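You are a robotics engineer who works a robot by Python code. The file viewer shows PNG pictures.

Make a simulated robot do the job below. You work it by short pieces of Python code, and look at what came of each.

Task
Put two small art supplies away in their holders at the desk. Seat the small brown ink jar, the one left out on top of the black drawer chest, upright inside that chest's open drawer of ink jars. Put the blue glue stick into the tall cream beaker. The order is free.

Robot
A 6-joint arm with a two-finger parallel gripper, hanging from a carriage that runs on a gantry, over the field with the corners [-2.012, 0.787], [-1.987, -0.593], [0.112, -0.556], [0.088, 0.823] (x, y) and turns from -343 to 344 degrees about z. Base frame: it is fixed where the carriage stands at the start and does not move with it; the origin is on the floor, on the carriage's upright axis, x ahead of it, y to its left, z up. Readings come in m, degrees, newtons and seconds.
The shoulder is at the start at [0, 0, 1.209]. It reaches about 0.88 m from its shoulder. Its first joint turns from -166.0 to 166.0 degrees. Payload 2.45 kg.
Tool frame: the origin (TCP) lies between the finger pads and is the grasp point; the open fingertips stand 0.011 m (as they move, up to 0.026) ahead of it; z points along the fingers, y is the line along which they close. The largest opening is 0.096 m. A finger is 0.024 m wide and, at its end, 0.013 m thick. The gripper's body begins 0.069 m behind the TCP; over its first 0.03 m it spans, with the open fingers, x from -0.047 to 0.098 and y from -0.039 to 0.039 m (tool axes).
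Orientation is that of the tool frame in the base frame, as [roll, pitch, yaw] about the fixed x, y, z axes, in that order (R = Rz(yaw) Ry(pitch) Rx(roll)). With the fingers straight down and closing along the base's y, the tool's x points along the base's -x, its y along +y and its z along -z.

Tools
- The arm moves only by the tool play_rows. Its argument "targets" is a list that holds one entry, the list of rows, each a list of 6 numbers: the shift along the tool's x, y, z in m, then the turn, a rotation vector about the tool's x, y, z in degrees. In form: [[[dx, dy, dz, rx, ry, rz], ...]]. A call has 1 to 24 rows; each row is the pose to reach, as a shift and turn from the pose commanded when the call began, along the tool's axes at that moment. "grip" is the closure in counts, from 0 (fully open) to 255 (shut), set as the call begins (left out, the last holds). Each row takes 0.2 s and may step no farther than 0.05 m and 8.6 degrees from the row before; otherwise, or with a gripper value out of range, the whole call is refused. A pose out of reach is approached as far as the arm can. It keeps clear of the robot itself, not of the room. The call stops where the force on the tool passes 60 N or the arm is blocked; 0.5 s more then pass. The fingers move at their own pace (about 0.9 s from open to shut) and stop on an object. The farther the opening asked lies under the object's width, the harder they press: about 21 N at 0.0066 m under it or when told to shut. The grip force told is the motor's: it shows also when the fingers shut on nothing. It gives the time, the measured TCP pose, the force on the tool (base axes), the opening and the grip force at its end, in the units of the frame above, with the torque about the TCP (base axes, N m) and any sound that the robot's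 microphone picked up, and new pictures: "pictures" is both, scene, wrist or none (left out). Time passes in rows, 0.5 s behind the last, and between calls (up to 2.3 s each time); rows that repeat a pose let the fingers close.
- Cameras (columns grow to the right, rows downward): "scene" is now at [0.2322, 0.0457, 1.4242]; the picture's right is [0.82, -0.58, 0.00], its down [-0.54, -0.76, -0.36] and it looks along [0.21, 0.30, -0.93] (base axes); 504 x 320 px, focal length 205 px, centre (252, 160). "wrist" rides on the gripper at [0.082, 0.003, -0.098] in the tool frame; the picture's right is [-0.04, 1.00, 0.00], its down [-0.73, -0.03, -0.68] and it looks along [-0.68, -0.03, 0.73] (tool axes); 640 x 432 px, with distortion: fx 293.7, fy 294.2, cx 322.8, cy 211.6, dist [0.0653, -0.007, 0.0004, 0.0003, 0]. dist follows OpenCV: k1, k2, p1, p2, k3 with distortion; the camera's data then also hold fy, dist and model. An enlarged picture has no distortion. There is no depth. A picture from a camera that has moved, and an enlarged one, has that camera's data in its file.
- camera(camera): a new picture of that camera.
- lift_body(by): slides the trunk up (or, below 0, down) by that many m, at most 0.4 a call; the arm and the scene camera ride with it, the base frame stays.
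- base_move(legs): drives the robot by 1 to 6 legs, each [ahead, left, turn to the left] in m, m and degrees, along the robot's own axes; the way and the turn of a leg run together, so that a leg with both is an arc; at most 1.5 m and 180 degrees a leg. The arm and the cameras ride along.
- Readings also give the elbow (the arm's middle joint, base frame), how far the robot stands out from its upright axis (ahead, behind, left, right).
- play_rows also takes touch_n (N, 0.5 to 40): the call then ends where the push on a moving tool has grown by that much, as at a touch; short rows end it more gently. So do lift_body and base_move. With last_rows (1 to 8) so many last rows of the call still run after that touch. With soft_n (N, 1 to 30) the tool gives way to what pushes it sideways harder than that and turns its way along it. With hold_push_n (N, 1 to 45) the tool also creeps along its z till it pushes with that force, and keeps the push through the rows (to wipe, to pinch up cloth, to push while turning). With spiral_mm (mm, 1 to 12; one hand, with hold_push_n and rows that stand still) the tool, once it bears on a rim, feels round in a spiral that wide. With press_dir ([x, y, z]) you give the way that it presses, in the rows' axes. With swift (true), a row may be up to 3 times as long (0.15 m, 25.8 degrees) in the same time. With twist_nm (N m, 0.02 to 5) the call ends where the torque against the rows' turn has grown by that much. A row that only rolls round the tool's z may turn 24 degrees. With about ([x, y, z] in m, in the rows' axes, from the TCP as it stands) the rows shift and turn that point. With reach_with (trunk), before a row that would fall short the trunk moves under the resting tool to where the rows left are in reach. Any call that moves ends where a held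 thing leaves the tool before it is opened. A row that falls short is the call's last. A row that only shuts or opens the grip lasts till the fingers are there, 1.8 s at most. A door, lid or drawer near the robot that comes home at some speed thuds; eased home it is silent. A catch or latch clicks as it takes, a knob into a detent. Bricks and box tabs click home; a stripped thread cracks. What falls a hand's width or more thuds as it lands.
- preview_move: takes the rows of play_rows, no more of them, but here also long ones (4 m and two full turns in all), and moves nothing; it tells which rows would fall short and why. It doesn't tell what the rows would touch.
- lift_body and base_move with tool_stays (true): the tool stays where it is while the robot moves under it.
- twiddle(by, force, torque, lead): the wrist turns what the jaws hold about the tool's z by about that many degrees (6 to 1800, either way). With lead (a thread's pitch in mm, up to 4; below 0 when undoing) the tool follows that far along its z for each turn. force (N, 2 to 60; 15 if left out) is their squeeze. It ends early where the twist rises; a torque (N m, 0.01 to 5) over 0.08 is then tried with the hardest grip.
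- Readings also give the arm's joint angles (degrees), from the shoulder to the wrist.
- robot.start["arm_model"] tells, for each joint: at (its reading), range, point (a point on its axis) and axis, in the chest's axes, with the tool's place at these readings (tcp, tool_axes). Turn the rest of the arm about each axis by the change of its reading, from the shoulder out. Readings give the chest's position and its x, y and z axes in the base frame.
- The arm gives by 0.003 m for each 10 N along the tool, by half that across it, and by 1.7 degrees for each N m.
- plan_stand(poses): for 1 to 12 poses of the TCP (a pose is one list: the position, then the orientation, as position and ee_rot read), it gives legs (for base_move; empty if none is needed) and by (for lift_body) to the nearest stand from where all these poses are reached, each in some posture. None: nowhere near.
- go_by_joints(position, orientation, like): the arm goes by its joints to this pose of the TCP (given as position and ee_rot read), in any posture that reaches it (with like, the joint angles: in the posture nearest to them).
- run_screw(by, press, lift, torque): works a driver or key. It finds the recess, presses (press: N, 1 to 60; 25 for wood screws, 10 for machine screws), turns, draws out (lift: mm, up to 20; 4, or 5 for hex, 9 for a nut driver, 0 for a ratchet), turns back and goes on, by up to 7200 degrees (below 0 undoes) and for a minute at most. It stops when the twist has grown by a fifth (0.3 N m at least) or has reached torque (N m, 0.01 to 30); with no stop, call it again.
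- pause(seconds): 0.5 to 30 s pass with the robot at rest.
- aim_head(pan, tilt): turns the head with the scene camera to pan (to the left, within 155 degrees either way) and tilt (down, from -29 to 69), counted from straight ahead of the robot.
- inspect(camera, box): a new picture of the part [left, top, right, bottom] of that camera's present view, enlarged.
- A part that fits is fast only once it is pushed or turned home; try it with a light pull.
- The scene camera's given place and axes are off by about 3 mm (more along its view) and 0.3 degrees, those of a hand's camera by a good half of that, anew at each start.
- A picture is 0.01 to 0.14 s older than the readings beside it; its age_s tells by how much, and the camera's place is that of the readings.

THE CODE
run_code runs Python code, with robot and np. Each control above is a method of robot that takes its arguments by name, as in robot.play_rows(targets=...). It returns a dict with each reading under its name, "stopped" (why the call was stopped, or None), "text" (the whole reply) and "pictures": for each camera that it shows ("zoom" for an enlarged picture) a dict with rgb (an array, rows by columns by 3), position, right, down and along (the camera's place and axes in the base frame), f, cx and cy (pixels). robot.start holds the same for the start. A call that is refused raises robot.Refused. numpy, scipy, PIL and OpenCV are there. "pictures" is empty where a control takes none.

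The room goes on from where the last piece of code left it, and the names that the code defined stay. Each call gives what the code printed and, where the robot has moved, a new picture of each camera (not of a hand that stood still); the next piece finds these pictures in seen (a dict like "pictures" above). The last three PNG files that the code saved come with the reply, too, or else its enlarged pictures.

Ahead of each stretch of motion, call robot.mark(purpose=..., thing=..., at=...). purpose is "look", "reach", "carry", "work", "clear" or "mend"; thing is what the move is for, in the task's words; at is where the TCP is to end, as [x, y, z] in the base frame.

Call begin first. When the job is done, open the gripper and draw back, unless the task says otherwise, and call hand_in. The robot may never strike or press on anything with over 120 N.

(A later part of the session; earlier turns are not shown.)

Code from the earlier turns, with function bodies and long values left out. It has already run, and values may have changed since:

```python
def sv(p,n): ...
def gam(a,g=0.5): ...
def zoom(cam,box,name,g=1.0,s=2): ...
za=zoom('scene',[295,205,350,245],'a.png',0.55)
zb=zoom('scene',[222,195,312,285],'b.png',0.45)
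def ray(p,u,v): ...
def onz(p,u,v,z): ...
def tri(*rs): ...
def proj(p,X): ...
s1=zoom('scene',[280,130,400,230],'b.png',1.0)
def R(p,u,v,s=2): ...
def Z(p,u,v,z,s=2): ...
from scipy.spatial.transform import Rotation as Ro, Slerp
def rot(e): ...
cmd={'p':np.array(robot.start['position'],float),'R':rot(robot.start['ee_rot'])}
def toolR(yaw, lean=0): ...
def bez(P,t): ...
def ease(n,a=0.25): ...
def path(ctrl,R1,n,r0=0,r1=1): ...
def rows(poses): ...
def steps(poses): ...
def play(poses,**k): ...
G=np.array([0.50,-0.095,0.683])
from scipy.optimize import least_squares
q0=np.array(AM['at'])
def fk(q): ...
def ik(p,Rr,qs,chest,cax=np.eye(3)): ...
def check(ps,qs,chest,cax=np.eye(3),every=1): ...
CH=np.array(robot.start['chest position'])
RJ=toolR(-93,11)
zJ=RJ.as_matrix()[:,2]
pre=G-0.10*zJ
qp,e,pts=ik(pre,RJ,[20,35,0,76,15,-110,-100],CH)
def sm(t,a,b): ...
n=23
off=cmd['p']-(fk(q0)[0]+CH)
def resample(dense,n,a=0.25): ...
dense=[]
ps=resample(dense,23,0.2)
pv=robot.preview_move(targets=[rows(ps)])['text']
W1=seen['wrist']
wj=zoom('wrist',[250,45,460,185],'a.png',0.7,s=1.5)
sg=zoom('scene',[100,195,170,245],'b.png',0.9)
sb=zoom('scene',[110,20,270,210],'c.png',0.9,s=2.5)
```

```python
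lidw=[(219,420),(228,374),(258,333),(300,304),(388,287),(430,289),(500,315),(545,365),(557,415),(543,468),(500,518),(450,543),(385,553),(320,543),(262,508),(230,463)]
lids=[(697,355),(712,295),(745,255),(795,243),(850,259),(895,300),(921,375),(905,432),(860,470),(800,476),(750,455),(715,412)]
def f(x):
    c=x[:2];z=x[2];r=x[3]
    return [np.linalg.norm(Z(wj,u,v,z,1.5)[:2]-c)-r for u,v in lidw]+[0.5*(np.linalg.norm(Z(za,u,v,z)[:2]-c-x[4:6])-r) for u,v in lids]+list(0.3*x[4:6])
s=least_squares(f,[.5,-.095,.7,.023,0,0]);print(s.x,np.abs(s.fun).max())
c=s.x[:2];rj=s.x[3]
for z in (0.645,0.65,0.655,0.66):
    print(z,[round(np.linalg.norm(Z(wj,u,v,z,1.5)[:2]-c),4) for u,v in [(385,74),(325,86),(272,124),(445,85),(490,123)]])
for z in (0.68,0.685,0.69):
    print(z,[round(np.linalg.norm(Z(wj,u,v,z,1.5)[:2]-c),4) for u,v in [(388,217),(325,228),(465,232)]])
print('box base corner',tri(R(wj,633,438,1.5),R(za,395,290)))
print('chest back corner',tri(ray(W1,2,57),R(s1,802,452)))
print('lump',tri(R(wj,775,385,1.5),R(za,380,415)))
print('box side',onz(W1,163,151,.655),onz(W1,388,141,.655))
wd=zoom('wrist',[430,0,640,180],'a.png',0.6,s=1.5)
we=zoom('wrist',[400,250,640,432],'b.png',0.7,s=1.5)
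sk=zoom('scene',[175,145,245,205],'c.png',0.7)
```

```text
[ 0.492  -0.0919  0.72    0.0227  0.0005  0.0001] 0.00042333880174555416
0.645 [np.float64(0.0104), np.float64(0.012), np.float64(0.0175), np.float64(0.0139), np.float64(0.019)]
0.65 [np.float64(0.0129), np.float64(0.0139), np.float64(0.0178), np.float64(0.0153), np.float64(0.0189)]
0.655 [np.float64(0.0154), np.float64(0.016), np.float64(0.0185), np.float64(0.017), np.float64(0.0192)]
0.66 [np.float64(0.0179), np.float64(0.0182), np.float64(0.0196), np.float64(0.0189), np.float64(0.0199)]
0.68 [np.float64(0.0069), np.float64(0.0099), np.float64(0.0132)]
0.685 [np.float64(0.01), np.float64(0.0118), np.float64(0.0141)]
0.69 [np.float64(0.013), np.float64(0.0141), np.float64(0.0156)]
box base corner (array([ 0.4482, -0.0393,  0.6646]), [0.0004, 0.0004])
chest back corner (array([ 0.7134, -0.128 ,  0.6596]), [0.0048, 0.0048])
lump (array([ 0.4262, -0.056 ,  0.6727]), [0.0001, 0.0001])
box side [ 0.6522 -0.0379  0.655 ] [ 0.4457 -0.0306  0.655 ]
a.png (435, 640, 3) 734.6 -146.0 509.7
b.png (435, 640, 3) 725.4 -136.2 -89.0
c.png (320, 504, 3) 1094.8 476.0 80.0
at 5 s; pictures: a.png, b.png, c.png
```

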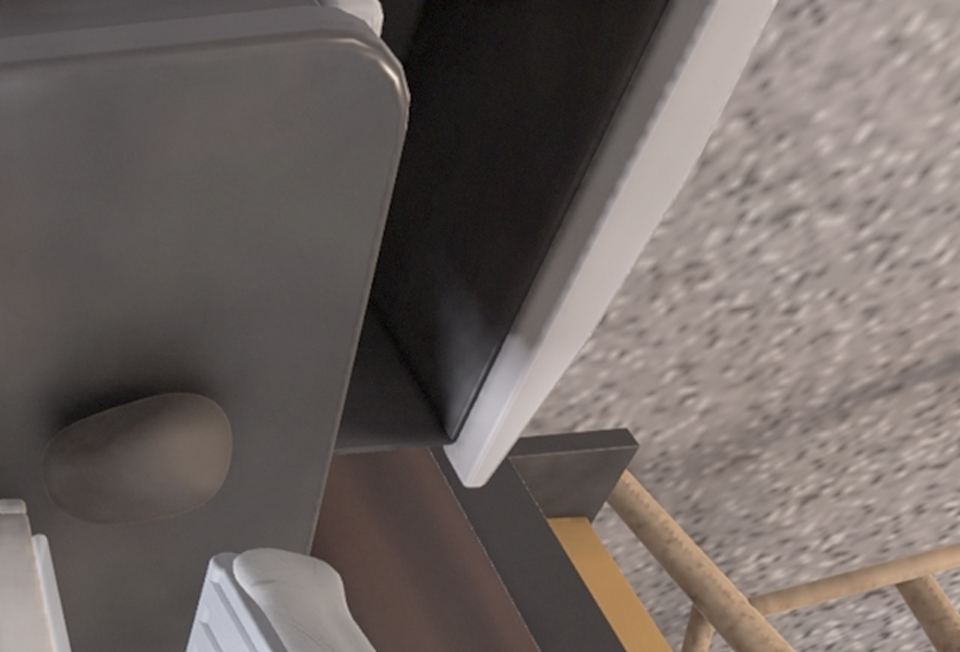

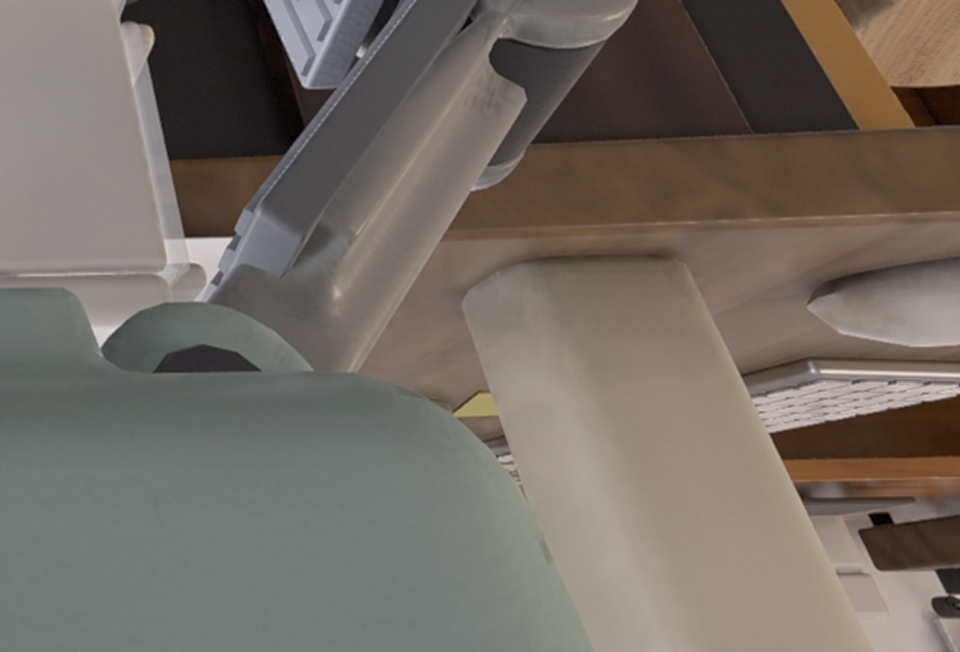

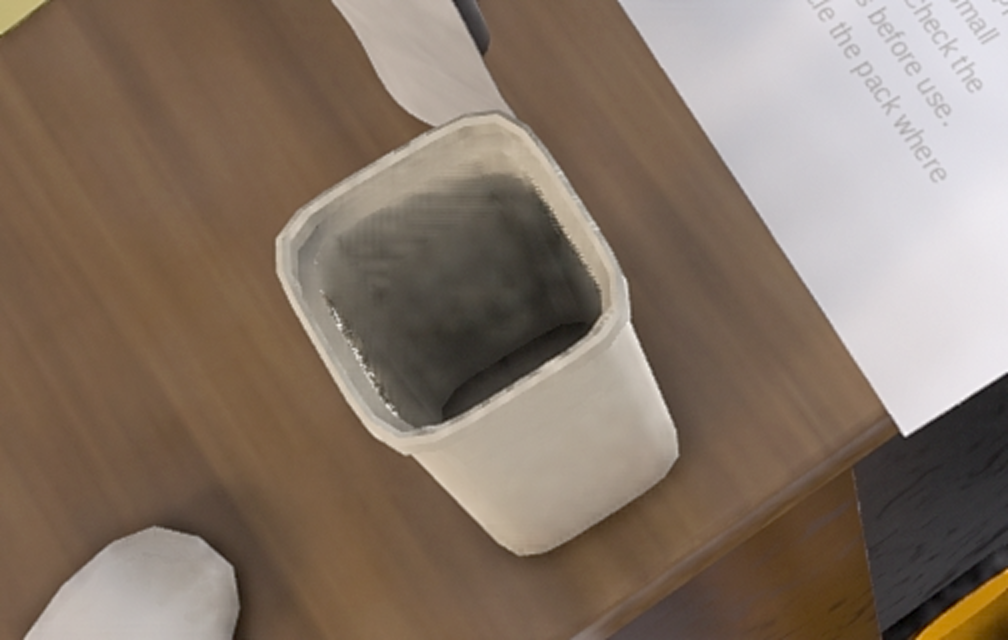

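```python
print('drawer front corner',tri(R(wd,474,487,1.5),R(zb,240,200)))
print('drawer rim corner',tri(R(wd,450,442,1.5),R(zb,263,211)))
print('desk foot',tri(R(wd,628,430,1.5),R(zb,0,208)),tri(R(wd,508,457,1.5),R(zb,137,220)))
print('sticky corner',tri(R(we,484,391,1.5),R(sb,467,577,2.5)))
print('kbd corner',tri(R(we,810,363,1.5),R(sb,431,668,2.5)))
print('beaker base',tri(R(we,678,260,1.5),R(sk,520,553)),tri(R(we,505,268,1.5),R(sk,672,470)))
for z in (.5,.55,.6,.62): print(z,'handle',[Z(zb,u,v,z)[:2] for u,v in [(545,162),(583,232),(645,302),(560,150),(603,220),(668,296)]])
print('chest front',[Z(zb,u,v,.664)[:2] for u,v in [(535,0),(620,150),(700,255),(860,415)]])
zb2=zoom('scene',[235,205,305,265],'a.png',0.35)
```

```text
drawer front corner (array([0.1904, 0.1623, 0.4468]), [0.0001, 0.0001])
drawer rim corner (array([0.1984, 0.1506, 0.4267]), [0.0003, 0.0003])
desk foot (array([0.0269, 0.2633, 0.308 ]), [0.0164, 0.0164]) (array([0.126 , 0.2036, 0.3755]), [0.0046, 0.0046])
sticky corner (array([0.1231, 0.5032, 0.7321]), [0.0328, 0.0328])
kbd corner (array([0.0367, 0.4227, 0.7427]), [0.0013, 0.0013])
beaker base (array([0.1985, 0.2325, 0.7424]), [0.0003, 0.0003]) (array([0.2561, 0.2302, 0.7426]), [0.0051, 0.0051])
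0.5 handle [array([0.3576, 0.0672]), array([0.3515, 0.0215]), array([ 0.3574, -0.0308]), array([0.3694, 0.0676]), array([0.3656, 0.02  ]), array([ 0.3706, -0.0361])]
0.55 handle [array([0.3508, 0.066 ]), array([0.3451, 0.0228]), array([ 0.3506, -0.0267]), array([0.362 , 0.0664]), array([0.3584, 0.0214]), array([ 0.3631, -0.0317])]
0.6 handle [array([0.344 , 0.0649]), array([0.3386, 0.0241]), array([ 0.3438, -0.0226]), array([0.3546, 0.0652]), array([0.3512, 0.0228]), array([ 0.3556, -0.0272])]
0.62 handle [array([0.3413, 0.0644]), array([0.336 , 0.0247]), array([ 0.3411, -0.0209]), array([0.3516, 0.0647]), array([0.3483, 0.0234]), array([ 0.3526, -0.0255])]
chest front [array([0.3808, 0.1318]), array([0.3698, 0.0462]), array([ 0.3709, -0.0159]), array([ 0.3871, -0.1153])]
a.png (320, 504, 3) 1094.8 156.0 -240.0
at 5 s; pictures: a.png
```

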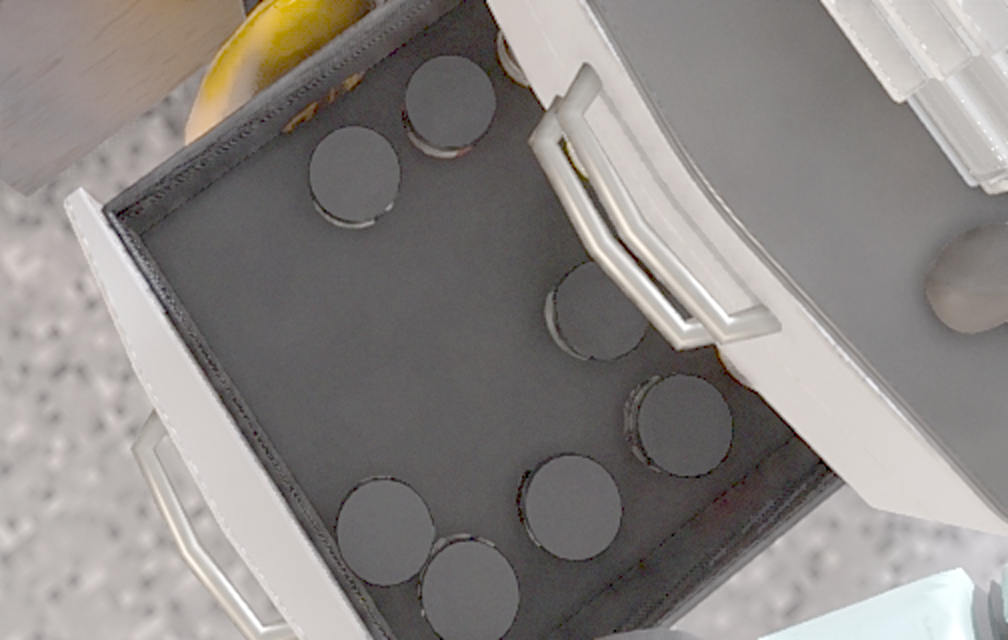

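```python
for z in (0.26,0.28,0.3,0.32,0.34,0.36):
    print(z,'floor corner',Z(zb2,140,235,z)[:2],'floor edge',Z(zb2,560,618,z)[:2],Z(zb2,795,440,z)[:2],'lid d',np.linalg.norm(Z(zb2,525,507,z)-Z(zb2,622,507,z)).round(4),np.linalg.norm(Z(zb2,573,453,z)-Z(zb2,573,561,z)).round(4))
print('rim',Z(zb2,118,215,.427),Z(zb2,830,468,.427),Z(zb2,843,480,.427))
G=np.array([0.492,-0.092,0.703])
ps=path([G-0.05*zJ,G],RJ,6)
print(steps(ps))
robot.mark(purpose='reach',thing='small brown ink jar',at=list(map(float,G)))
r=play(ps,grip=55)
```

```text
0.26 floor corner [0.198  0.1487] floor edge [ 0.2657 -0.112 ] [ 0.4077 -0.1162] lid d 0.0471 0.0479
0.28 floor corner [0.1986 0.1469] floor edge [ 0.2651 -0.1093] [ 0.4047 -0.1134] lid d 0.0463 0.0471
0.3 floor corner [0.1992 0.1452] floor edge [ 0.2645 -0.1066] [ 0.4016 -0.1106] lid d 0.0455 0.0463
0.32 floor corner [0.1998 0.1434] floor edge [ 0.264  -0.1039] [ 0.3986 -0.1079] lid d 0.0447 0.0455
0.34 floor corner [0.2004 0.1416] floor edge [ 0.2634 -0.1012] [ 0.3956 -0.1051] lid d 0.0439 0.0446
0.36 floor corner [0.201  0.1398] floor edge [ 0.2628 -0.0985] [ 0.3926 -0.1023] lid d 0.043 0.0438
rim [0.1997 0.1463 0.427 ] [ 0.3875 -0.1098  0.427 ] [ 0.389  -0.1164  0.427 ]
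(np.float64(0.01730130602700991), np.float64(1.914973294332127e-14))
clock: 6.7
position: [0.492, -0.0919, 0.7023]
ee_rot: [-180.0, 11.2, -93.3]
wrist_force: [0.5, -0.4, 0.1]
torque: [0.02, 0.03, 0.01]
width: 0.075
gripper_force: 0.1
joint angles: [15.4, 28.6, 0.0, 69.0, 11.0, -99.8, -100.4]
elbow: [0.1928, -0.053, 0.9149]
joints allow a turn about the tool's z of: [270.0, -70.0]
trunk travel left (down, up): [-0.403, 0.199]
robot x, y, heading: [0.0021, -0.0006, -0.3]
stands out: [0.551, 0.094, 0.121, 0.219]
chest position: [-0.0003, -0.0003, 1.2096]
chest axes: [[1.0, 0.0, 0.0], [0.0, 1.0, 0.0], [0.0, 0.0, 1.0]]
head pan, tilt: [54.8, 68.8]
at 7 s; pictures: scene, wrist
```

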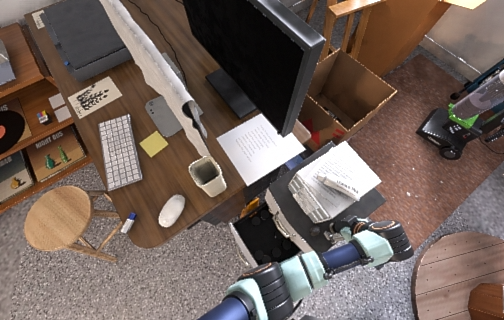

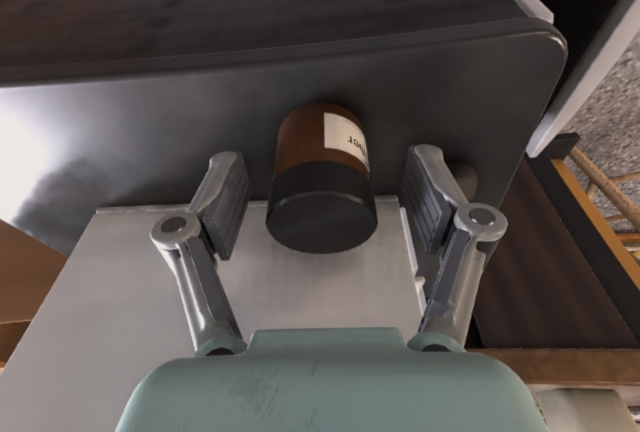

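```python
W2=seen['wrist']
print(proj(W2,[[0.492,-0.0919,0.72],[0.492,-0.0919+0.0227,0.72],[0.492,-0.0919-0.021,0.6646]]))
r=play([(cmd['p'],cmd['R'])],grip=255)
for zc in (1.2096,1.15,1.12,1.08):
    print('chest',zc)
    check([(np.array([0.27,0.04,z]),RJ) for z in (0.76,0.65,0.55,0.45,0.3)],r['joint angles'],[0,0,zc])
```

```text
[[322.6135 229.3691]
 [327.3195 255.8833]
 [317.5341 100.8664]]
clock: 8.0
position: [0.4919, -0.0919, 0.7025]
ee_rot: [-179.9, 11.2, -93.3]
wrist_force: [0.2, 1.4, 0.3]
mean force: [-0.13, 0.03, 0.12]
torque: [0.03, -0.04, 0.0]
width: 0.0449
gripper_force: 20.5
joint angles: [15.4, 28.5, 0.0, 69.2, 11.0, -99.8, -100.4]
elbow: [0.1954, -0.0521, 0.9145]
joints allow a turn about the tool's z of: [270.0, -70.0]
trunk travel left (down, up): [-0.403, 0.199]
robot x, y, heading: [0.0021, -0.0006, -0.3]
stands out: [0.535, 0.094, 0.121, 0.219]
chest position: [-0.0003, -0.0003, 1.2096]
chest axes: [[1.0, 0.0, 0.0], [0.0, 1.0, 0.0], [0.0, 0.0, 1.0]]
head pan, tilt: [54.8, 68.8]
chest 1.2096
1 [0.27 0.04 0.76] [   0.  -10.  129.   12. -115.  -81.] 0.0122 elbow [-0.03  0.    0.85] wrist [ 0.26 -0.    0.97]
2 [0.27 0.04 0.65] [  0. -12. 111.  11. -98. -86.] 0.0 elbow [-0.04  0.    0.86] wrist [ 0.27 -0.    0.87]
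3 [0.27 0.04 0.55] [  0. -10.  90.  11. -80. -89.] 0.0 elbow [-0.03  0.    0.85] wrist [ 0.27 -0.    0.77]
4 [0.27 0.04 0.45] [  0.  -2.  61.  13. -59. -94.] 0.0 elbow [ 0.03 -0.    0.85] wrist [ 0.27 -0.    0.67]
5 [0.27 0.04 0.3 ] [  -2.   14.   13.   22.  -22. -105.] 0.0752 elbow [0.12 0.   0.87] wrist [0.22 0.01 0.59]
chest 1.15
1 [0.27 0.04 0.76] [   0.  -12.  139.   13. -115.  -79.] 0.0438 elbow [-0.04  0.    0.8 ] wrist [ 0.22 -0.    0.95]
2 [0.27 0.04 0.65] [   0.  -11.  121.   12. -110.  -83.] 0.0 elbow [-0.03  0.    0.8 ] wrist [ 0.27 -0.    0.87]
3 [0.27 0.04 0.55] [  0. -12. 103.  11. -91. -87.] 0.0 elbow [-0.04  0.    0.8 ] wrist [ 0.27 -0.    0.77]
4 [0.27 0.04 0.45] [  0.  -8.  80.  12. -72. -91.] 0.0 elbow [-0.01  0.    0.79] wrist [ 0.27 -0.    0.67]
5 [0.27 0.04 0.3 ] [  -0.   16.   13.   22.  -28. -105.] 0.0227 elbow [0.14 0.   0.82] wrist [0.25 0.   0.54]
chest 1.12
1 [0.27 0.04 0.76] [   0.  -13.  144.   14. -115.  -78.] 0.0594 elbow [-0.04  0.    0.77] wrist [ 0.21 -0.    0.94]
2 [0.27 0.04 0.65] [   0.   -9.  126.   12. -115.  -82.] 0.0012 elbow [-0.02  0.    0.76] wrist [ 0.27 -0.    0.87]
3 [0.27 0.04 0.55] [  0. -12. 109.  11. -96. -86.] 0.0 elbow [-0.04  0.    0.77] wrist [ 0.27 -0.    0.77]
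4 [0.27 0.04 0.45] [  0. -10.  88.  11. -78. -90.] 0.0 elbow [-0.02  0.    0.76] wrist [ 0.27 -0.    0.67]
5 [0.27 0.04 0.3 ] [   0.   13.   23.   18.  -37. -102.] 0.0 elbow [ 0.12 -0.    0.78] wrist [ 0.27 -0.    0.52]
chest 1.08
1 [0.27 0.04 0.76] [   1.  -12.  147.   16. -115.  -77.] 0.0811 elbow [-0.04  0.    0.73] wrist [ 0.2  -0.    0.91]
2 [0.27 0.04 0.65] [   0.  -11.  133.   13. -115.  -81.] 0.0227 elbow [-0.03  0.    0.73] wrist [ 0.25 -0.    0.85]
3 [0.27 0.04 0.55] [   0.  -12.  116.   11. -104.  -85.] 0.0 elbow [-0.04  0.    0.73] wrist [ 0.27 -0.    0.77]
4 [0.27 0.04 0.45] [  0. -11.  97.  11. -85. -88.] 0.0 elbow [-0.03  0.    0.73] wrist [ 0.27 -0.    0.67]
5 [0.27 0.04 0.3 ] [  0.   1.  52.  14. -54. -96.] 0.0 elbow [ 0.04 -0.    0.73] wrist [ 0.27 -0.    0.52]
at 8 s; pictures: scene, wrist
```

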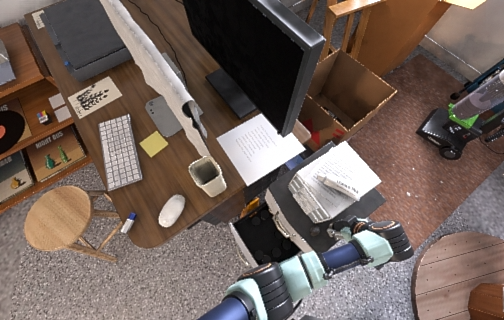

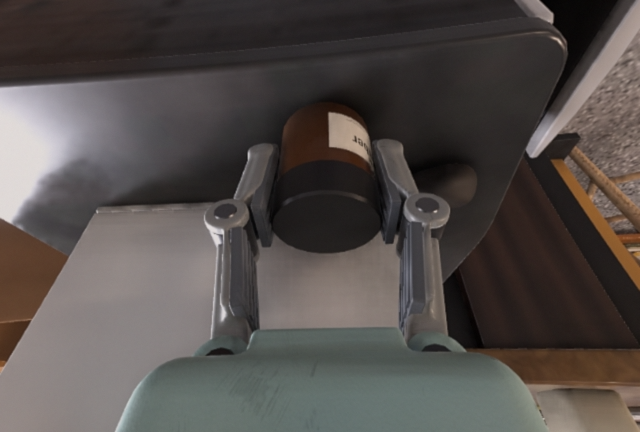

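```python
W3=seen['wrist']
RD=toolR(-90,11)
ps=path([[0.492,-0.105,0.79],[0.40,-0.115,0.765],[0.27,-0.07,0.76],[0.265,0.035,0.73],[0.268,0.038,0.62]],RD,15)
print(steps(ps));check(ps,r['joint angles'],r['chest position'])
pv=robot.preview_move(targets=[rows(ps)])['text'];print(pv)
if 'every row' in pv:
    robot.mark(purpose='carry',thing='small brown ink jar',at=[0.272,0.04,0.30])
    r=play(ps)
```

```text
(np.float64(0.03337085197622254), np.float64(0.2536783358701403))
1 [ 0.492 -0.093  0.71 ] [  15.   29.   70.   11. -101. -101.] 0.0 elbow [ 0.19 -0.05  0.92] wrist [ 0.49 -0.14  0.93]
2 [ 0.489 -0.096  0.726] [  16.   28.   73.   11. -104. -100.] 0.0 elbow [ 0.19 -0.05  0.92] wrist [ 0.49 -0.14  0.94]
3 [ 0.475 -0.099  0.746] [  17.   27.   80.   11. -109. -100.] 0.0 elbow [ 0.18 -0.06  0.91] wrist [ 0.47 -0.14  0.96]
4 [ 0.446 -0.099  0.759] [  18.   23.   89.   12. -114. -101.] 0.0 elbow [ 0.16 -0.05  0.9 ] wrist [ 0.44 -0.14  0.98]
5 [ 0.413 -0.094  0.762] [  18.   17.   98.   12. -115. -101.] 0.0099 elbow [ 0.13 -0.04  0.88] wrist [ 0.41 -0.13  0.97]
6 [ 0.381 -0.084  0.761] [  18.   10.  106.   12. -115. -101.] 0.0161 elbow [ 0.09 -0.03  0.87] wrist [ 0.37 -0.12  0.97]
7 [ 0.351 -0.07   0.755] [  18.    5.  112.   12. -115. -100.] 0.0174 elbow [ 0.06 -0.02  0.86] wrist [ 0.34 -0.11  0.96]
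8 [ 0.324 -0.053  0.747] [  16.   -0.  116.   12. -115.  -99.] 0.0144 elbow [ 0.03 -0.01  0.86] wrist [ 0.31 -0.09  0.96]
9 [ 0.301 -0.032  0.735] [  14.   -4.  119.   12. -115.  -97.] 0.0072 elbow [ 0.01 -0.    0.85] wrist [ 0.29 -0.07  0.95]
10 [ 0.284 -0.009  0.717] [  10.   -7.  119.   12. -114.  -95.] 0.0 elbow [-0.01  0.    0.85] wrist [ 0.28 -0.05  0.94]
11 [0.273 0.012 0.694] [   6.  -10.  118.   12. -108.  -92.] 0.0 elbow [-0.03  0.    0.85] wrist [ 0.27 -0.03  0.91]
12 [0.268 0.028 0.667] [   3.  -12.  114.   11. -102.  -90.] 0.0 elbow [-0.04  0.    0.86] wrist [ 0.27 -0.01  0.88]
13 [0.268 0.035 0.643] [  1. -12. 110.  11. -98. -90.] 0.0 elbow [-0.04  0.    0.86] wrist [ 0.27 -0.01  0.86]
14 [0.268 0.038 0.627] [  1. -12. 107.  11. -95. -90.] 0.0 elbow [-0.04  0.    0.86] wrist [ 0.27 -0.    0.84]
15 [0.268 0.038 0.62 ] [  1. -12. 105.  11. -94. -90.] 0.0 elbow [-0.04  0.    0.86] wrist [ 0.27 -0.    0.84]
would fall short: row 5, 6, 7, 8, 9 (row 5: joint 5 at its end (1 is at the shoulder); short by 0.023 m and 0.0 degrees; another posture of the arm reaches the last pose; with reach_with the robot looks for a place from which the rows are in reach)
at 8 s; pictures: scene, wrist
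```

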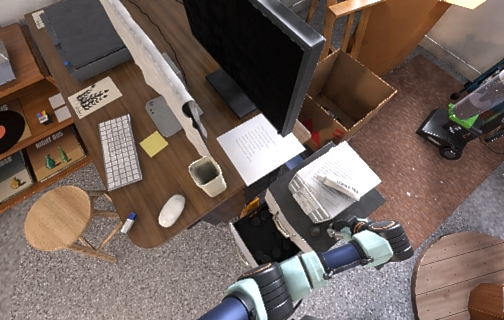

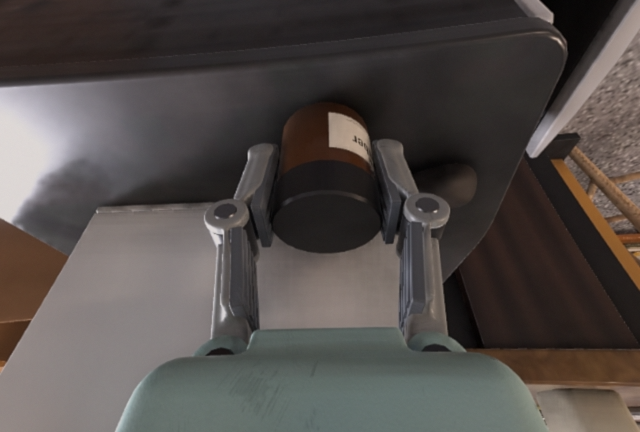

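```python
ps=path([[0.492,-0.105,0.762],[0.40,-0.135,0.732],[0.27,-0.08,0.73],[0.265,0.035,0.72],[0.268,0.038,0.62]],RD,15)
print(steps(ps));check(ps,r['joint angles'],r['chest position'])
pv=robot.preview_move(targets=[rows(ps)])['text'];print(pv)
if 'every row' in pv:
    robot.mark(purpose='carry',thing='small brown ink jar',at=[0.272,0.04,0.30])
    r=play(ps)
```

```text
(np.float64(0.03118094300065328), np.float64(0.2536783358701403))
1 [ 0.491 -0.094  0.709] [  15.   29.   70.   11. -101. -101.] 0.0 elbow [ 0.19 -0.05  0.92] wrist [ 0.49 -0.14  0.93]
2 [ 0.486 -0.098  0.722] [  16.   28.   74.   11. -104. -101.] 0.0 elbow [ 0.19 -0.06  0.91] wrist [ 0.48 -0.14  0.94]
3 [ 0.466 -0.104  0.733] [  17.   25.   80.   11. -108. -102.] 0.0 elbow [ 0.18 -0.06  0.91] wrist [ 0.46 -0.15  0.95]
4 [ 0.436 -0.105  0.737] [  19.   21.   88.   11. -111. -102.] 0.0 elbow [ 0.15 -0.05  0.89] wrist [ 0.43 -0.15  0.95]
5 [ 0.405 -0.101  0.736] [  19.   16.   95.   11. -114. -103.] 0.0 elbow [ 0.12 -0.04  0.88] wrist [ 0.4  -0.14  0.95]
6 [ 0.376 -0.092  0.733] [  20.   11.  102.   12. -115. -103.] 0.0011 elbow [ 0.1  -0.03  0.87] wrist [ 0.37 -0.13  0.95]
7 [ 0.348 -0.078  0.729] [  19.    6.  107.   12. -115. -103.] 0.0029 elbow [ 0.07 -0.02  0.86] wrist [ 0.34 -0.12  0.95]
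8 [ 0.323 -0.06   0.723] [  18.    1.  112.   12. -115. -101.] 0.0014 elbow [ 0.04 -0.01  0.86] wrist [ 0.32 -0.1   0.94]
9 [ 0.302 -0.039  0.715] [  15.   -3.  115.   12. -114.  -99.] 0.0 elbow [ 0.01 -0.    0.85] wrist [ 0.3  -0.08  0.93]
10 [ 0.285 -0.016  0.703] [  11.   -7.  117.   12. -111.  -97.] 0.0 elbow [-0.01  0.    0.85] wrist [ 0.28 -0.06  0.92]
11 [0.274 0.008 0.686] [   7.  -10.  116.   11. -107.  -93.] 0.0 elbow [-0.03  0.    0.85] wrist [ 0.27 -0.03  0.9 ]
12 [0.268 0.026 0.663] [   3.  -12.  113.   11. -102.  -91.] 0.0 elbow [-0.04  0.    0.86] wrist [ 0.27 -0.02  0.88]
13 [0.268 0.035 0.641] [  1. -12. 109.  11. -98. -90.] 0.0 elbow [-0.04  0.    0.86] wrist [ 0.27 -0.01  0.86]
14 [0.268 0.038 0.627] [  1. -12. 107.  11. -95. -90.] 0.0 elbow [-0.04  0.    0.86] wrist [ 0.27 -0.    0.84]
15 [0.268 0.038 0.62 ] [  1. -12. 105.  11. -94. -90.] 0.0 elbow [-0.04  0.    0.86] wrist [ 0.27 -0.    0.84]
every row is in reach
clock: 11.5
position: [0.267, 0.0374, 0.6194]
ee_rot: [-179.7, 11.0, -90.0]
wrist_force: [-0.3, -0.4, -0.8]
torque: [0.03, -0.01, 0.02]
width: 0.0449
gripper_force: 20.7
joint angles: [1.0, -12.3, 0.0, 105.8, 11.0, -93.4, -90.3]
elbow: [-0.0402, 0.0017, 0.8549]
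joints allow a turn about the tool's z of: [260.0, -80.0]
trunk travel left (down, up): [-0.403, 0.199]
robot x, y, heading: [0.0021, -0.0006, -0.3]
stands out: [0.331, 0.094, 0.121, 0.094]
chest position: [-0.0003, -0.0003, 1.2096]
chest axes: [[1.0, 0.0, 0.0], [0.0, 1.0, 0.0], [0.0, 0.0, 1.0]]
head pan, tilt: [54.8, 68.8]
at 11 s; pictures: scene, wrist
```

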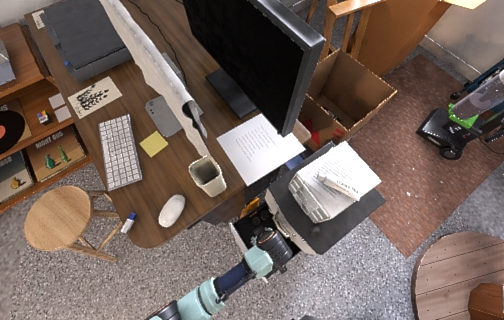

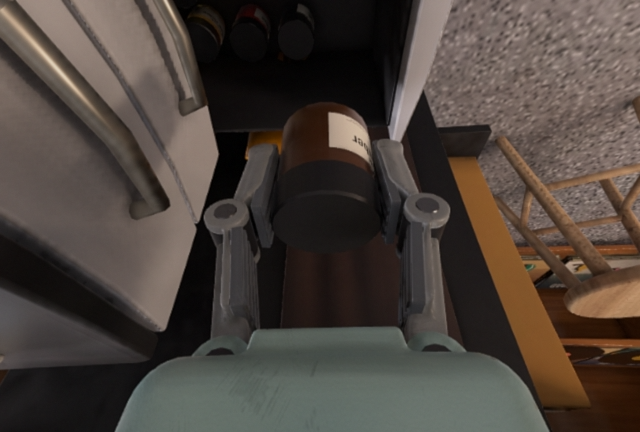

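```python
W4=seen['wrist']
wa=zoom('wrist',[170,0,450,170],'a.png',0.4,s=1.5)
print('lid1',tri(ray(W4,296,39),R(zb2,355,173)))
print('lid2',tri(ray(W4,250,42),R(zb2,451,102)))
print('upper handle foot',tri(ray(W4,133,210),R(zb2,586,72)),'corner',tri(ray(W4,167,207),R(zb2,556,105)))
print('lower handle corner',tri(ray(W4,205,103),R(zb2,530,142)))
print('drawer front corner',tri(ray(W4,394,141),R(zb,240,200)))
sa=zoom('scene',[215,205,315,290],'b.png',0.6)
```

```text
a.png (435, 640, 3) 681.7 348.5 495.8
lid1 (array([0.3014, 0.1073, 0.3168]), [0.0004, 0.0004])
lid2 (array([0.3584, 0.1075, 0.3192]), [0.0005, 0.0005])
upper handle foot (array([0.3746, 0.0709, 0.6005]), [0.0012, 0.0012]) corner (array([0.357, 0.069, 0.6  ]), [0.0006, 0.0006])
lower handle corner (array([0.3546, 0.0656, 0.5068]), [0.0005, 0.0005])
drawer front corner (array([0.191 , 0.1633, 0.4412]), [0.0008, 0.0008])
b.png (320, 504, 3) 772.8 203.1 -169.4
at 12 s; pictures: a.png, b.png
```

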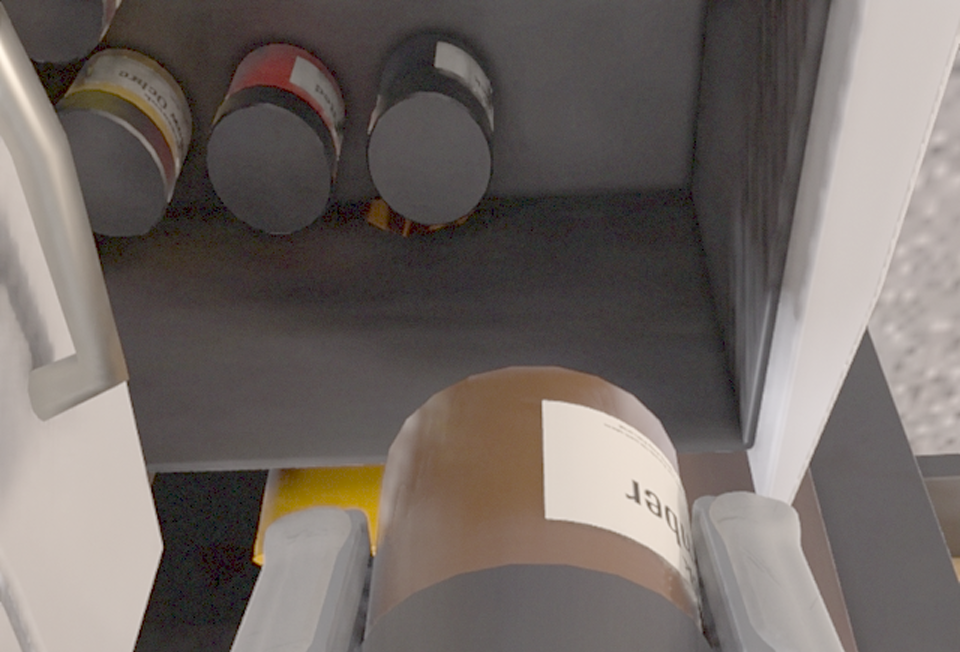

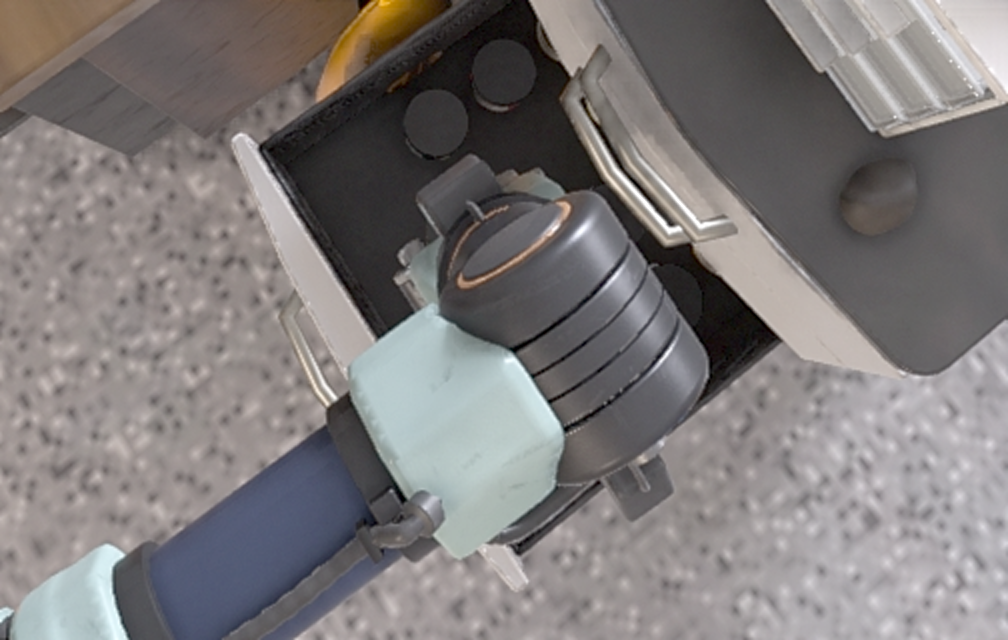

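```python
robot.mark(purpose='carry',thing='small brown ink jar',at=[0.277,0.04,0.301])
r=robot.lift_body(by=-0.115);print(r['text'])
S5=None
if not r['stopped']:
    cmd['p']=cmd['p']+np.array([0,0,-0.115]);print(cmd['p'])
    ps=path([[0.266,0.039,0.40],[0.278,0.04,0.39],[0.277,0.04,0.318]],RD,9)
    print(np.array([p for p,_ in ps]))
    pv=robot.preview_move(targets=[rows(ps+[(np.array([0.277,0.04,0.29]),RD)])])['text'];print(pv)
    if 'every row' in pv and np.linalg.norm(cmd['p']-r['position'])<0.004:
        r=play(ps)
```

```text
clock: 13.5
position: [0.2675, 0.038, 0.5056]
ee_rot: [-179.8, 11.0, -90.0]
wrist_force: [0.1, 0.2, -0.7]
torque: [-0.03, -0.04, -0.02]
width: 0.0449
gripper_force: 20.4
joint angles: [1.0, -12.3, 0.0, 105.8, 11.0, -93.4, -90.2]
elbow: [-0.0388, 0.0021, 0.7411]
trunk travel left (down, up): [-0.288, 0.314]
robot x, y, heading: [0.0021, -0.0006, -0.3]
stands out: [0.331, 0.094, 0.121, 0.094]
chest position: [-0.0011, 0.0, 1.0941]
chest axes: [[1.0, 0.0, 0.0], [0.0, 1.0, 0.0], [0.0, 0.0, 1.0]]
head pan, tilt: [54.8, 68.8]
[0.268 0.038 0.505]
[[0.2679 0.0381 0.497 ]
 [0.2678 0.0383 0.4773]
 [0.2683 0.0386 0.4509]
 [0.2698 0.039  0.4245]
 [0.2722 0.0394 0.3982]
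 [0.275  0.0397 0.372 ]
 [0.2767 0.0399 0.3456]
 [0.2771 0.04   0.326 ]
 [0.277  0.04   0.318 ]]
every row is in reach
clock: 15.6
position: [0.2776, 0.0389, 0.319]
ee_rot: [-179.7, 11.0, -90.0]
wrist_force: [-0.3, 0.7, -1.8]
torque: [0.03, 0.01, -0.02]
width: 0.0449
gripper_force: 21.1
joint angles: [0.5, 2.3, 0.0, 52.2, 13.4, -55.0, -98.1]
elbow: [0.0509, 0.0004, 0.7426]
joints allow a turn about the tool's z of: [270.0, -70.0]
trunk travel left (down, up): [-0.288, 0.314]
robot x, y, heading: [0.0021, -0.0006, -0.3]
stands out: [0.331, 0.094, 0.121, 0.094]
chest position: [-0.0012, 0.0, 1.0942]
chest axes: [[1.0, 0.0, -0.0001], [0.0, 1.0, 0.0], [0.0001, 0.0, 1.0]]
head pan, tilt: [54.8, 68.8]
at 16 s; pictures: scene, wrist
```

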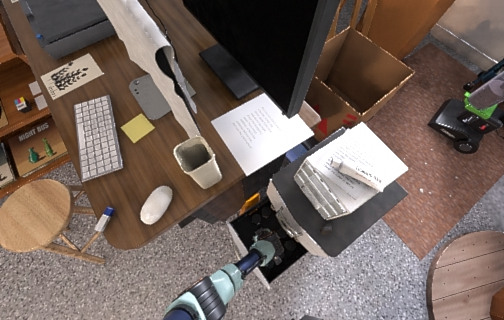

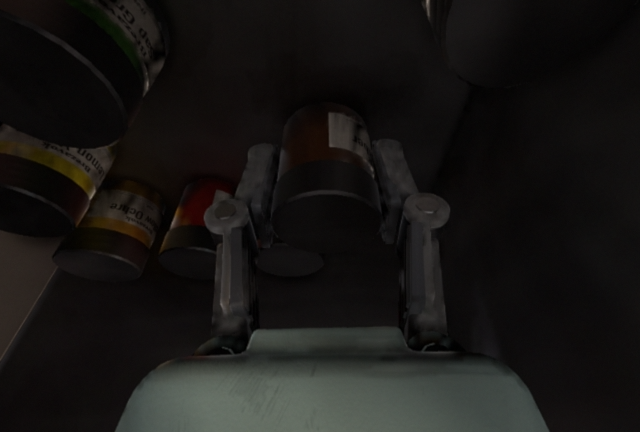

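```python
S5=seen['scene']
ps=[(np.array([0.277,0.04,z]),RD) for z in np.arange(0.314,0.2935,-0.003)]
r=play(ps,touch_n=3)
```

```text
clock: 17.7
position: [0.2764, 0.0397, 0.2989]
ee_rot: [-179.8, 11.0, -90.0]
wrist_force: [-0.9, -0.2, 1.3]
torque: [0.02, 0.03, -0.01]
width: 0.0449
gripper_force: 20.7
joint angles: [0.6, 6.1, 0.0, 42.1, 14.6, -49.0, -100.2]
elbow: [0.0726, -0.0027, 0.7479]
joints allow a turn about the tool's z of: [270.0, -70.0]
trunk travel left (down, up): [-0.288, 0.314]
robot x, y, heading: [0.0021, -0.0006, -0.3]
stands out: [0.331, 0.094, 0.121, 0.094]
chest position: [-0.0011, 0.0, 1.0941]
chest axes: [[1.0, 0.0, 0.0], [0.0, 1.0, 0.0], [0.0, 0.0, 1.0]]
head pan, tilt: [54.8, 68.8]
stopped in row 7: the force on the tool changed by as much as was asked; the commanded pose now lies on the row's line, as far along as the tool got
at 18 s; pictures: scene, wrist
```

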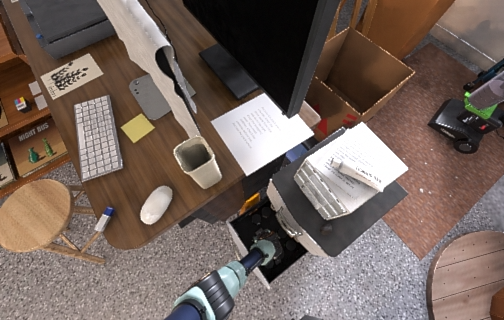

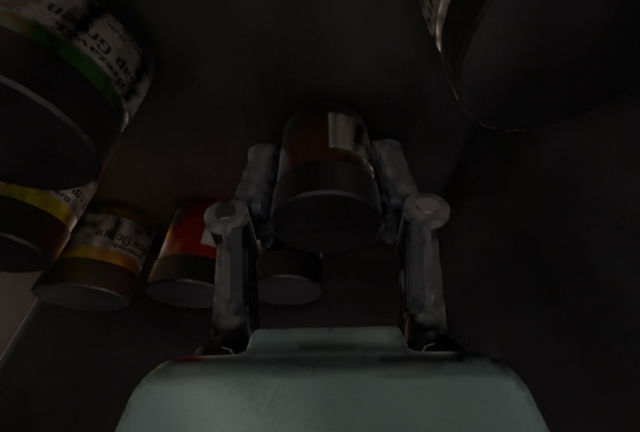

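```python
S6=seen['scene']
sg2=zoom('scene',[70,194,140,244],'a.png',0.9)
sk2=zoom('scene',[160,125,240,195],'b.png',0.7)
sm2=zoom('scene',[90,0,250,170],'c.png',0.8,s=2.5)
print(sg2['position'])
```

```text
a.png (320, 504, 3) 1313.7 1192.8 -217.6
b.png (320, 504, 3) 938.4 489.7 160.0
c.png (320, 504, 3) 386.4 406.4 301.2
[0.2322 0.0457 1.3094]
at 18 s; pictures: a.png, b.png, c.png
```

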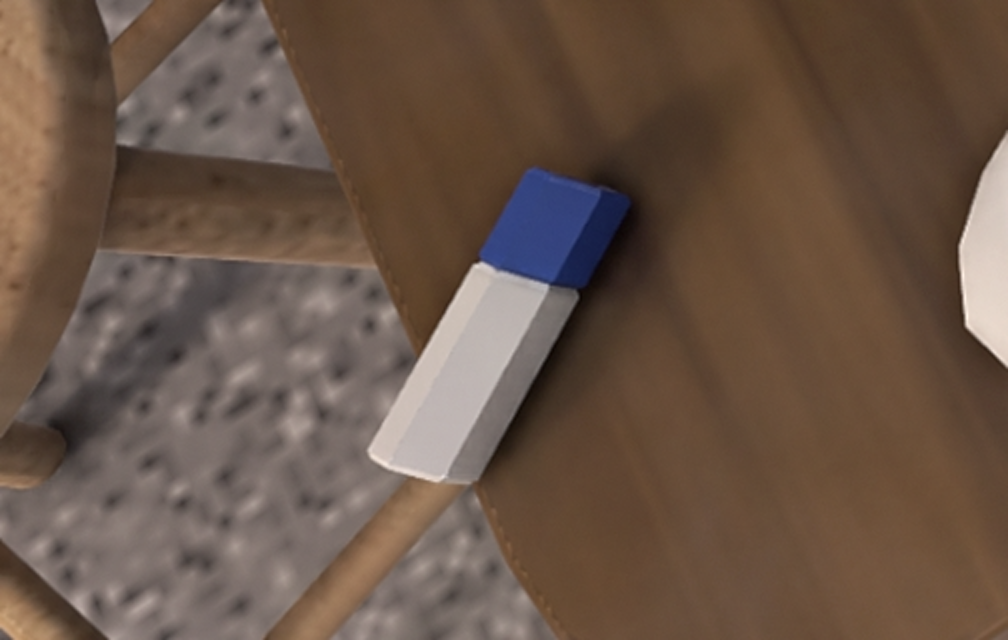

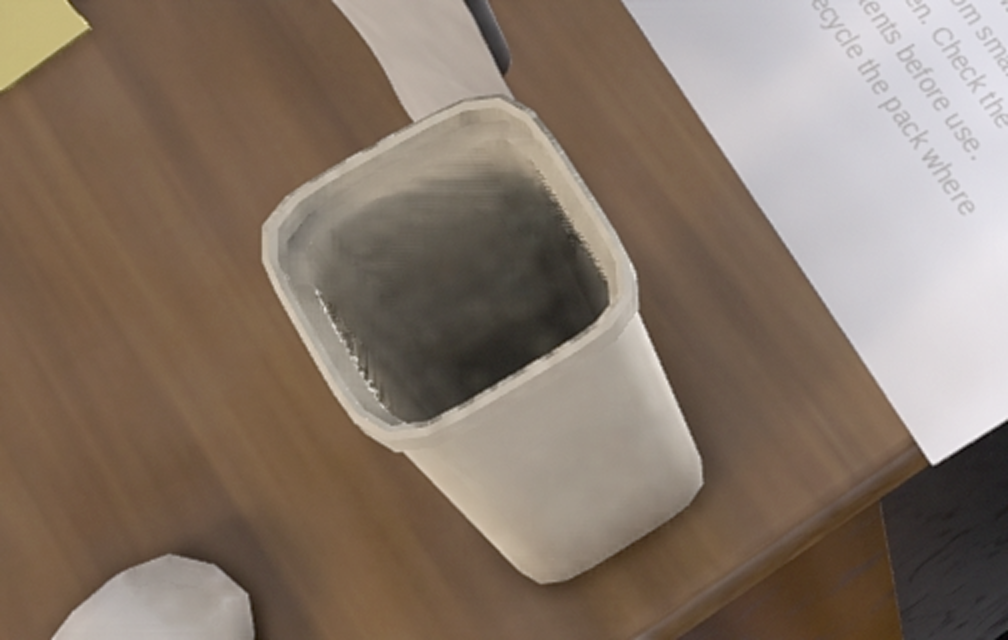

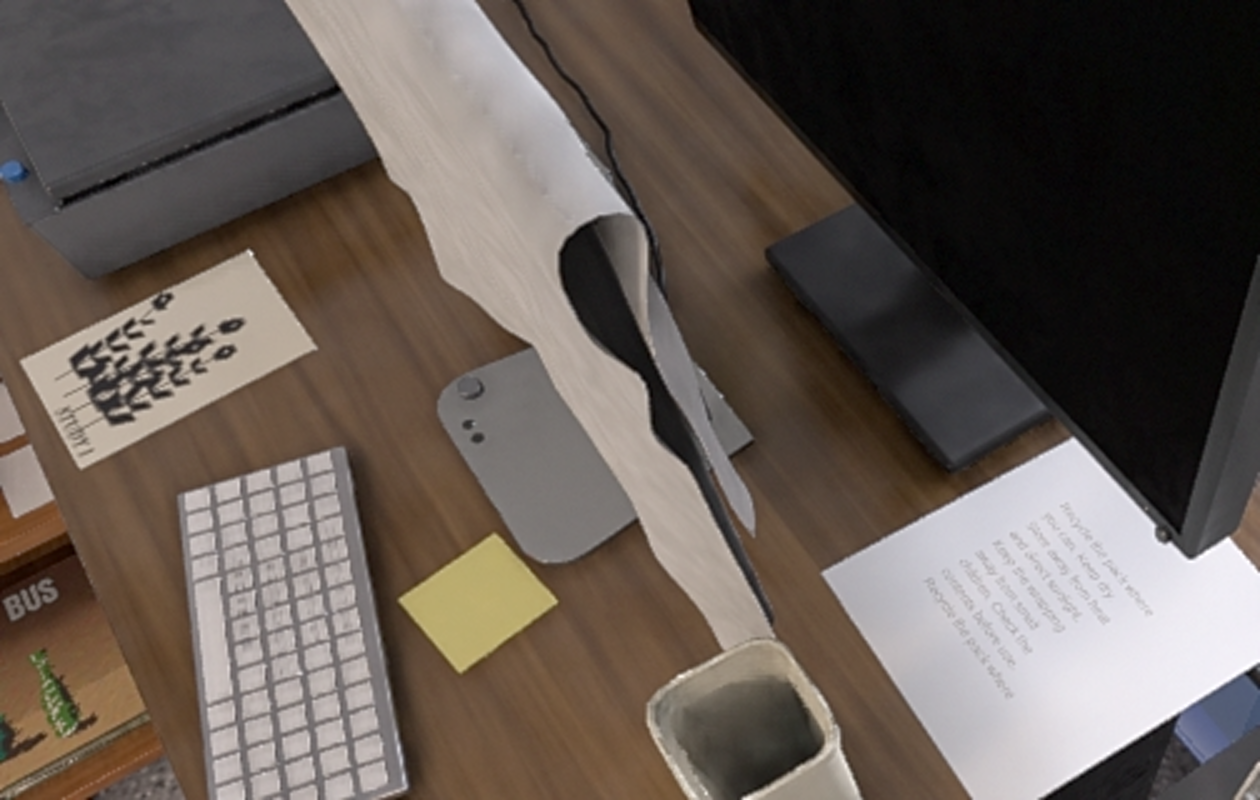

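```python
for nm,a,b in [('blue end L',(452,228),(531,168)),('blue end M',(510,246),(601,190)),('blue end R',(529,252),(630,199)),('joint M',(474,323),(557,283)),('joint L',(410,303),(479,259)),('white end L',(325,466),(368,453)),('white end M',(390,490),(443,480)),('white end R',(409,489),(473,482))]:
    print(nm,tri(R(sg,*a),R(sg2,*b)))
for nm,a,b in [('rim L',(276,241),(263,229)),('rim T',(497,111),(502,95)),('rim R',(626,282),(637,272)),('rim B',(402,440),(392,437)),('base',(527,555),(545,584)),('paper',(904,436),(931,465))]:
    print(nm,tri(R(sk,*a),R(sk2,*b)))
for nm,a,b in [('cloth top',(628,338),(612,214)),('cloth top2',(645,339),(640,218)),('cloth back',(701,499),(754,537)),('screen low',(707,546),(771,622)),('sticky',(467,577),(461,672)),('cloth front',(444,262),(441,275)),('kbd',(371,398),(345,447))]:
    print(nm,tri(R(sb,*a,2.5),R(sm2,*b,2.5)))
print('desk edge',[Z(sg2,u,v,.742) for u,v in [(265,0),(415,350),(555,635)]],Z(sk2,680,620,.742),Z(sk2,910,445,.742))
print('mouse',[onz(S6,u,v,.755)[:2] for u,v in [(140,213),(150,224),(172,195),(164,186)]])
print('kbd',[onz(S6,u,v,.745)[:2] for u,v in [(81,181),(124,166)]])
```

```text
blue end L (array([-0.0338,  0.3309,  0.7607]), [0.0004, 0.0004])
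blue end M (array([-0.025 ,  0.3198,  0.7577]), [0.0004, 0.0004])
blue end R (array([-0.0268,  0.3211,  0.7446]), [0.0004, 0.0004])
joint M (array([-0.0423,  0.3102,  0.7515]), [0.0003, 0.0003])
joint L (array([-0.0516,  0.322 ,  0.7556]), [0.0003, 0.0003])
white end L (array([-0.083 ,  0.2979,  0.7563]), [0.0004, 0.0004])
white end M (array([-0.0704,  0.2824,  0.7604]), [0.0005, 0.0005])
white end R (array([-0.0729,  0.2846,  0.7468]), [0.0003, 0.0003])
rim L (array([0.1974, 0.2922, 0.9019]), [0.0003, 0.0003])
rim T (array([0.2614, 0.2897, 0.9038]), [0.0005, 0.0005])
rim R (array([0.2642, 0.2329, 0.8995]), [0.0005, 0.0005])
rim B (array([0.1973, 0.2305, 0.8985]), [0.0002, 0.0002])
base (array([0.2009, 0.2261, 0.76  ]), [0.0001, 0.0001])
paper (array([0.3165, 0.1916, 0.7548]), [0.0, 0.0])
cloth top (array([0.2772, 0.3107, 1.1088]), [0.0007, 0.0007])
cloth top2 (array([0.2836, 0.3078, 1.1064]), [0.0008, 0.0008])
cloth back (array([0.2798, 0.3252, 0.9283]), [0.0003, 0.0003])
screen low (array([0.2731, 0.3491, 0.8195]), [0.0002, 0.0002])
sticky (array([0.0969, 0.4789, 0.7451]), [0.0001, 0.0001])
cloth front (array([0.2235, 0.7689, 0.7743]), [0.0, 0.0])
kbd (array([0.1014, 0.6941, 0.745 ]), [0.0002, 0.0002])
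desk edge [array([-0.0766,  0.409 ,  0.742 ]), array([-0.0759,  0.3189,  0.742 ]), array([-0.0724,  0.2494,  0.742 ])] [0.2278 0.1985 0.742 ] [0.3168 0.2042 0.742 ]
mouse [array([0.0291, 0.2694]), array([0.0387, 0.2287]), array([0.1199, 0.2637]), array([0.1134, 0.2989])]
kbd [array([-0.0747,  0.4523]), array([0.0427, 0.4247])]
at 18 s; pictures: none, as the robot has not moved
```

```python
print('stick outline',[Z(sg2,u,v,z)[:2] for u,v,z in [(531,168,.758),(601,190,.758),(630,199,.743),(368,453,.753),(384,465,.759),(443,480,.759),(473,482,.746)]])
for z in (0.89,0.9):
    print('rim inner',z,[Z(sk2,u,v,z)[:2] for u,v in [(385,152),(585,190),(500,378),(315,325)]])
print('bracket',Z(sa,420,195,.76),Z(sa,472,155,.76))
E=20;az=35
RG_=toolR(az,-(90-E));zG=RG_.as_matrix()[:,2];print(RG_.as_matrix())
GG=np.array([-0.08,0.29,0.765])
RB=toolR(-90,18)
for zc in (1.40,1.36):
    print(zc)
    check([(GG-0.1*zG,RG_),(GG,RG_)],[-145,0,0,80,-60,-90,-70],[0,0,zc])
    check([(np.array([0.231,0.25,z]),RB) for z in (0.99,0.94,0.885)],[-45,0,0,110,0,-100,-40],[0,0,zc])
```

```text
stick outline [array([-0.0348,  0.3326]), array([-0.0246,  0.32  ]), array([-0.0273,  0.3221]), array([-0.0846,  0.2996]), array([-0.0794,  0.2929]), array([-0.0709,  0.2834]), array([-0.0732,  0.2851])]
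rim inner 0.89 [array([0.2312, 0.3008]), array([0.2665, 0.2632]), array([0.2248, 0.2325]), array([0.1953, 0.2697])]
rim inner 0.9 [array([0.2312, 0.2947]), array([0.2656, 0.258 ]), array([0.2249, 0.228 ]), array([0.1962, 0.2644])]
bracket [0.2512 0.0635 0.76  ] [0.2776 0.0639 0.76  ]
[[ 0.2802  0.5736  0.7698]
 [ 0.1962 -0.8192  0.539 ]
 [ 0.9397  0.     -0.342 ]]
1.4
1 [-0.157  0.236  0.799] [-160.   11.   49.  -53. -107.  -48.] 0.0 elbow [-0.1   0.03  1.06] wrist [-0.33  0.12  0.87]
2 [-0.08   0.29   0.765] [-146.    8.   45.  -62.  -93.  -48.] 0.0 elbow [-0.07  0.05  1.05] wrist [-0.25  0.17  0.84]
1 [0.231 0.25  0.99 ] [ -38.   -1.  128.   16. -115.  -44.] 0.0004 elbow [0.02 0.02 1.05] wrist [0.23 0.18 1.2 ]
2 [0.231 0.25  0.94 ] [ -38.   -5.  122.   15. -105.  -46.] 0.0 elbow [0.01 0.   1.04] wrist [0.23 0.18 1.15]
3 [0.231 0.25  0.885] [-38.  -7. 114.  14. -95. -49.] 0.0 elbow [-0.01 -0.    1.04] wrist [0.23 0.18 1.1 ]
1.36
1 [-0.157  0.236  0.799] [-160.    6.   64.  -57. -113.  -57.] 0.0 elbow [-0.07  0.02  1.01] wrist [-0.33  0.12  0.87]
2 [-0.08   0.29   0.765] [-146.    2.   62.  -63.  -99.  -58.] 0.0 elbow [-0.04  0.03  1.01] wrist [-0.25  0.17  0.84]
1 [0.231 0.25  0.99 ] [ -38.   -2.  134.   16. -115.  -42.] 0.0215 elbow [0.02 0.02 1.01] wrist [0.22 0.17 1.18]
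2 [0.231 0.25  0.94 ] [ -38.   -2.  127.   15. -113.  -44.] 0.0 elbow [0.02 0.02 1.  ] wrist [0.23 0.18 1.15]
3 [0.231 0.25  0.885] [ -38.   -6.  120.   14. -102.  -47.] 0.0 elbow [0. 0. 1.] wrist [0.23 0.18 1.1 ]
at 18 s; pictures: none, as the robot has not moved
```

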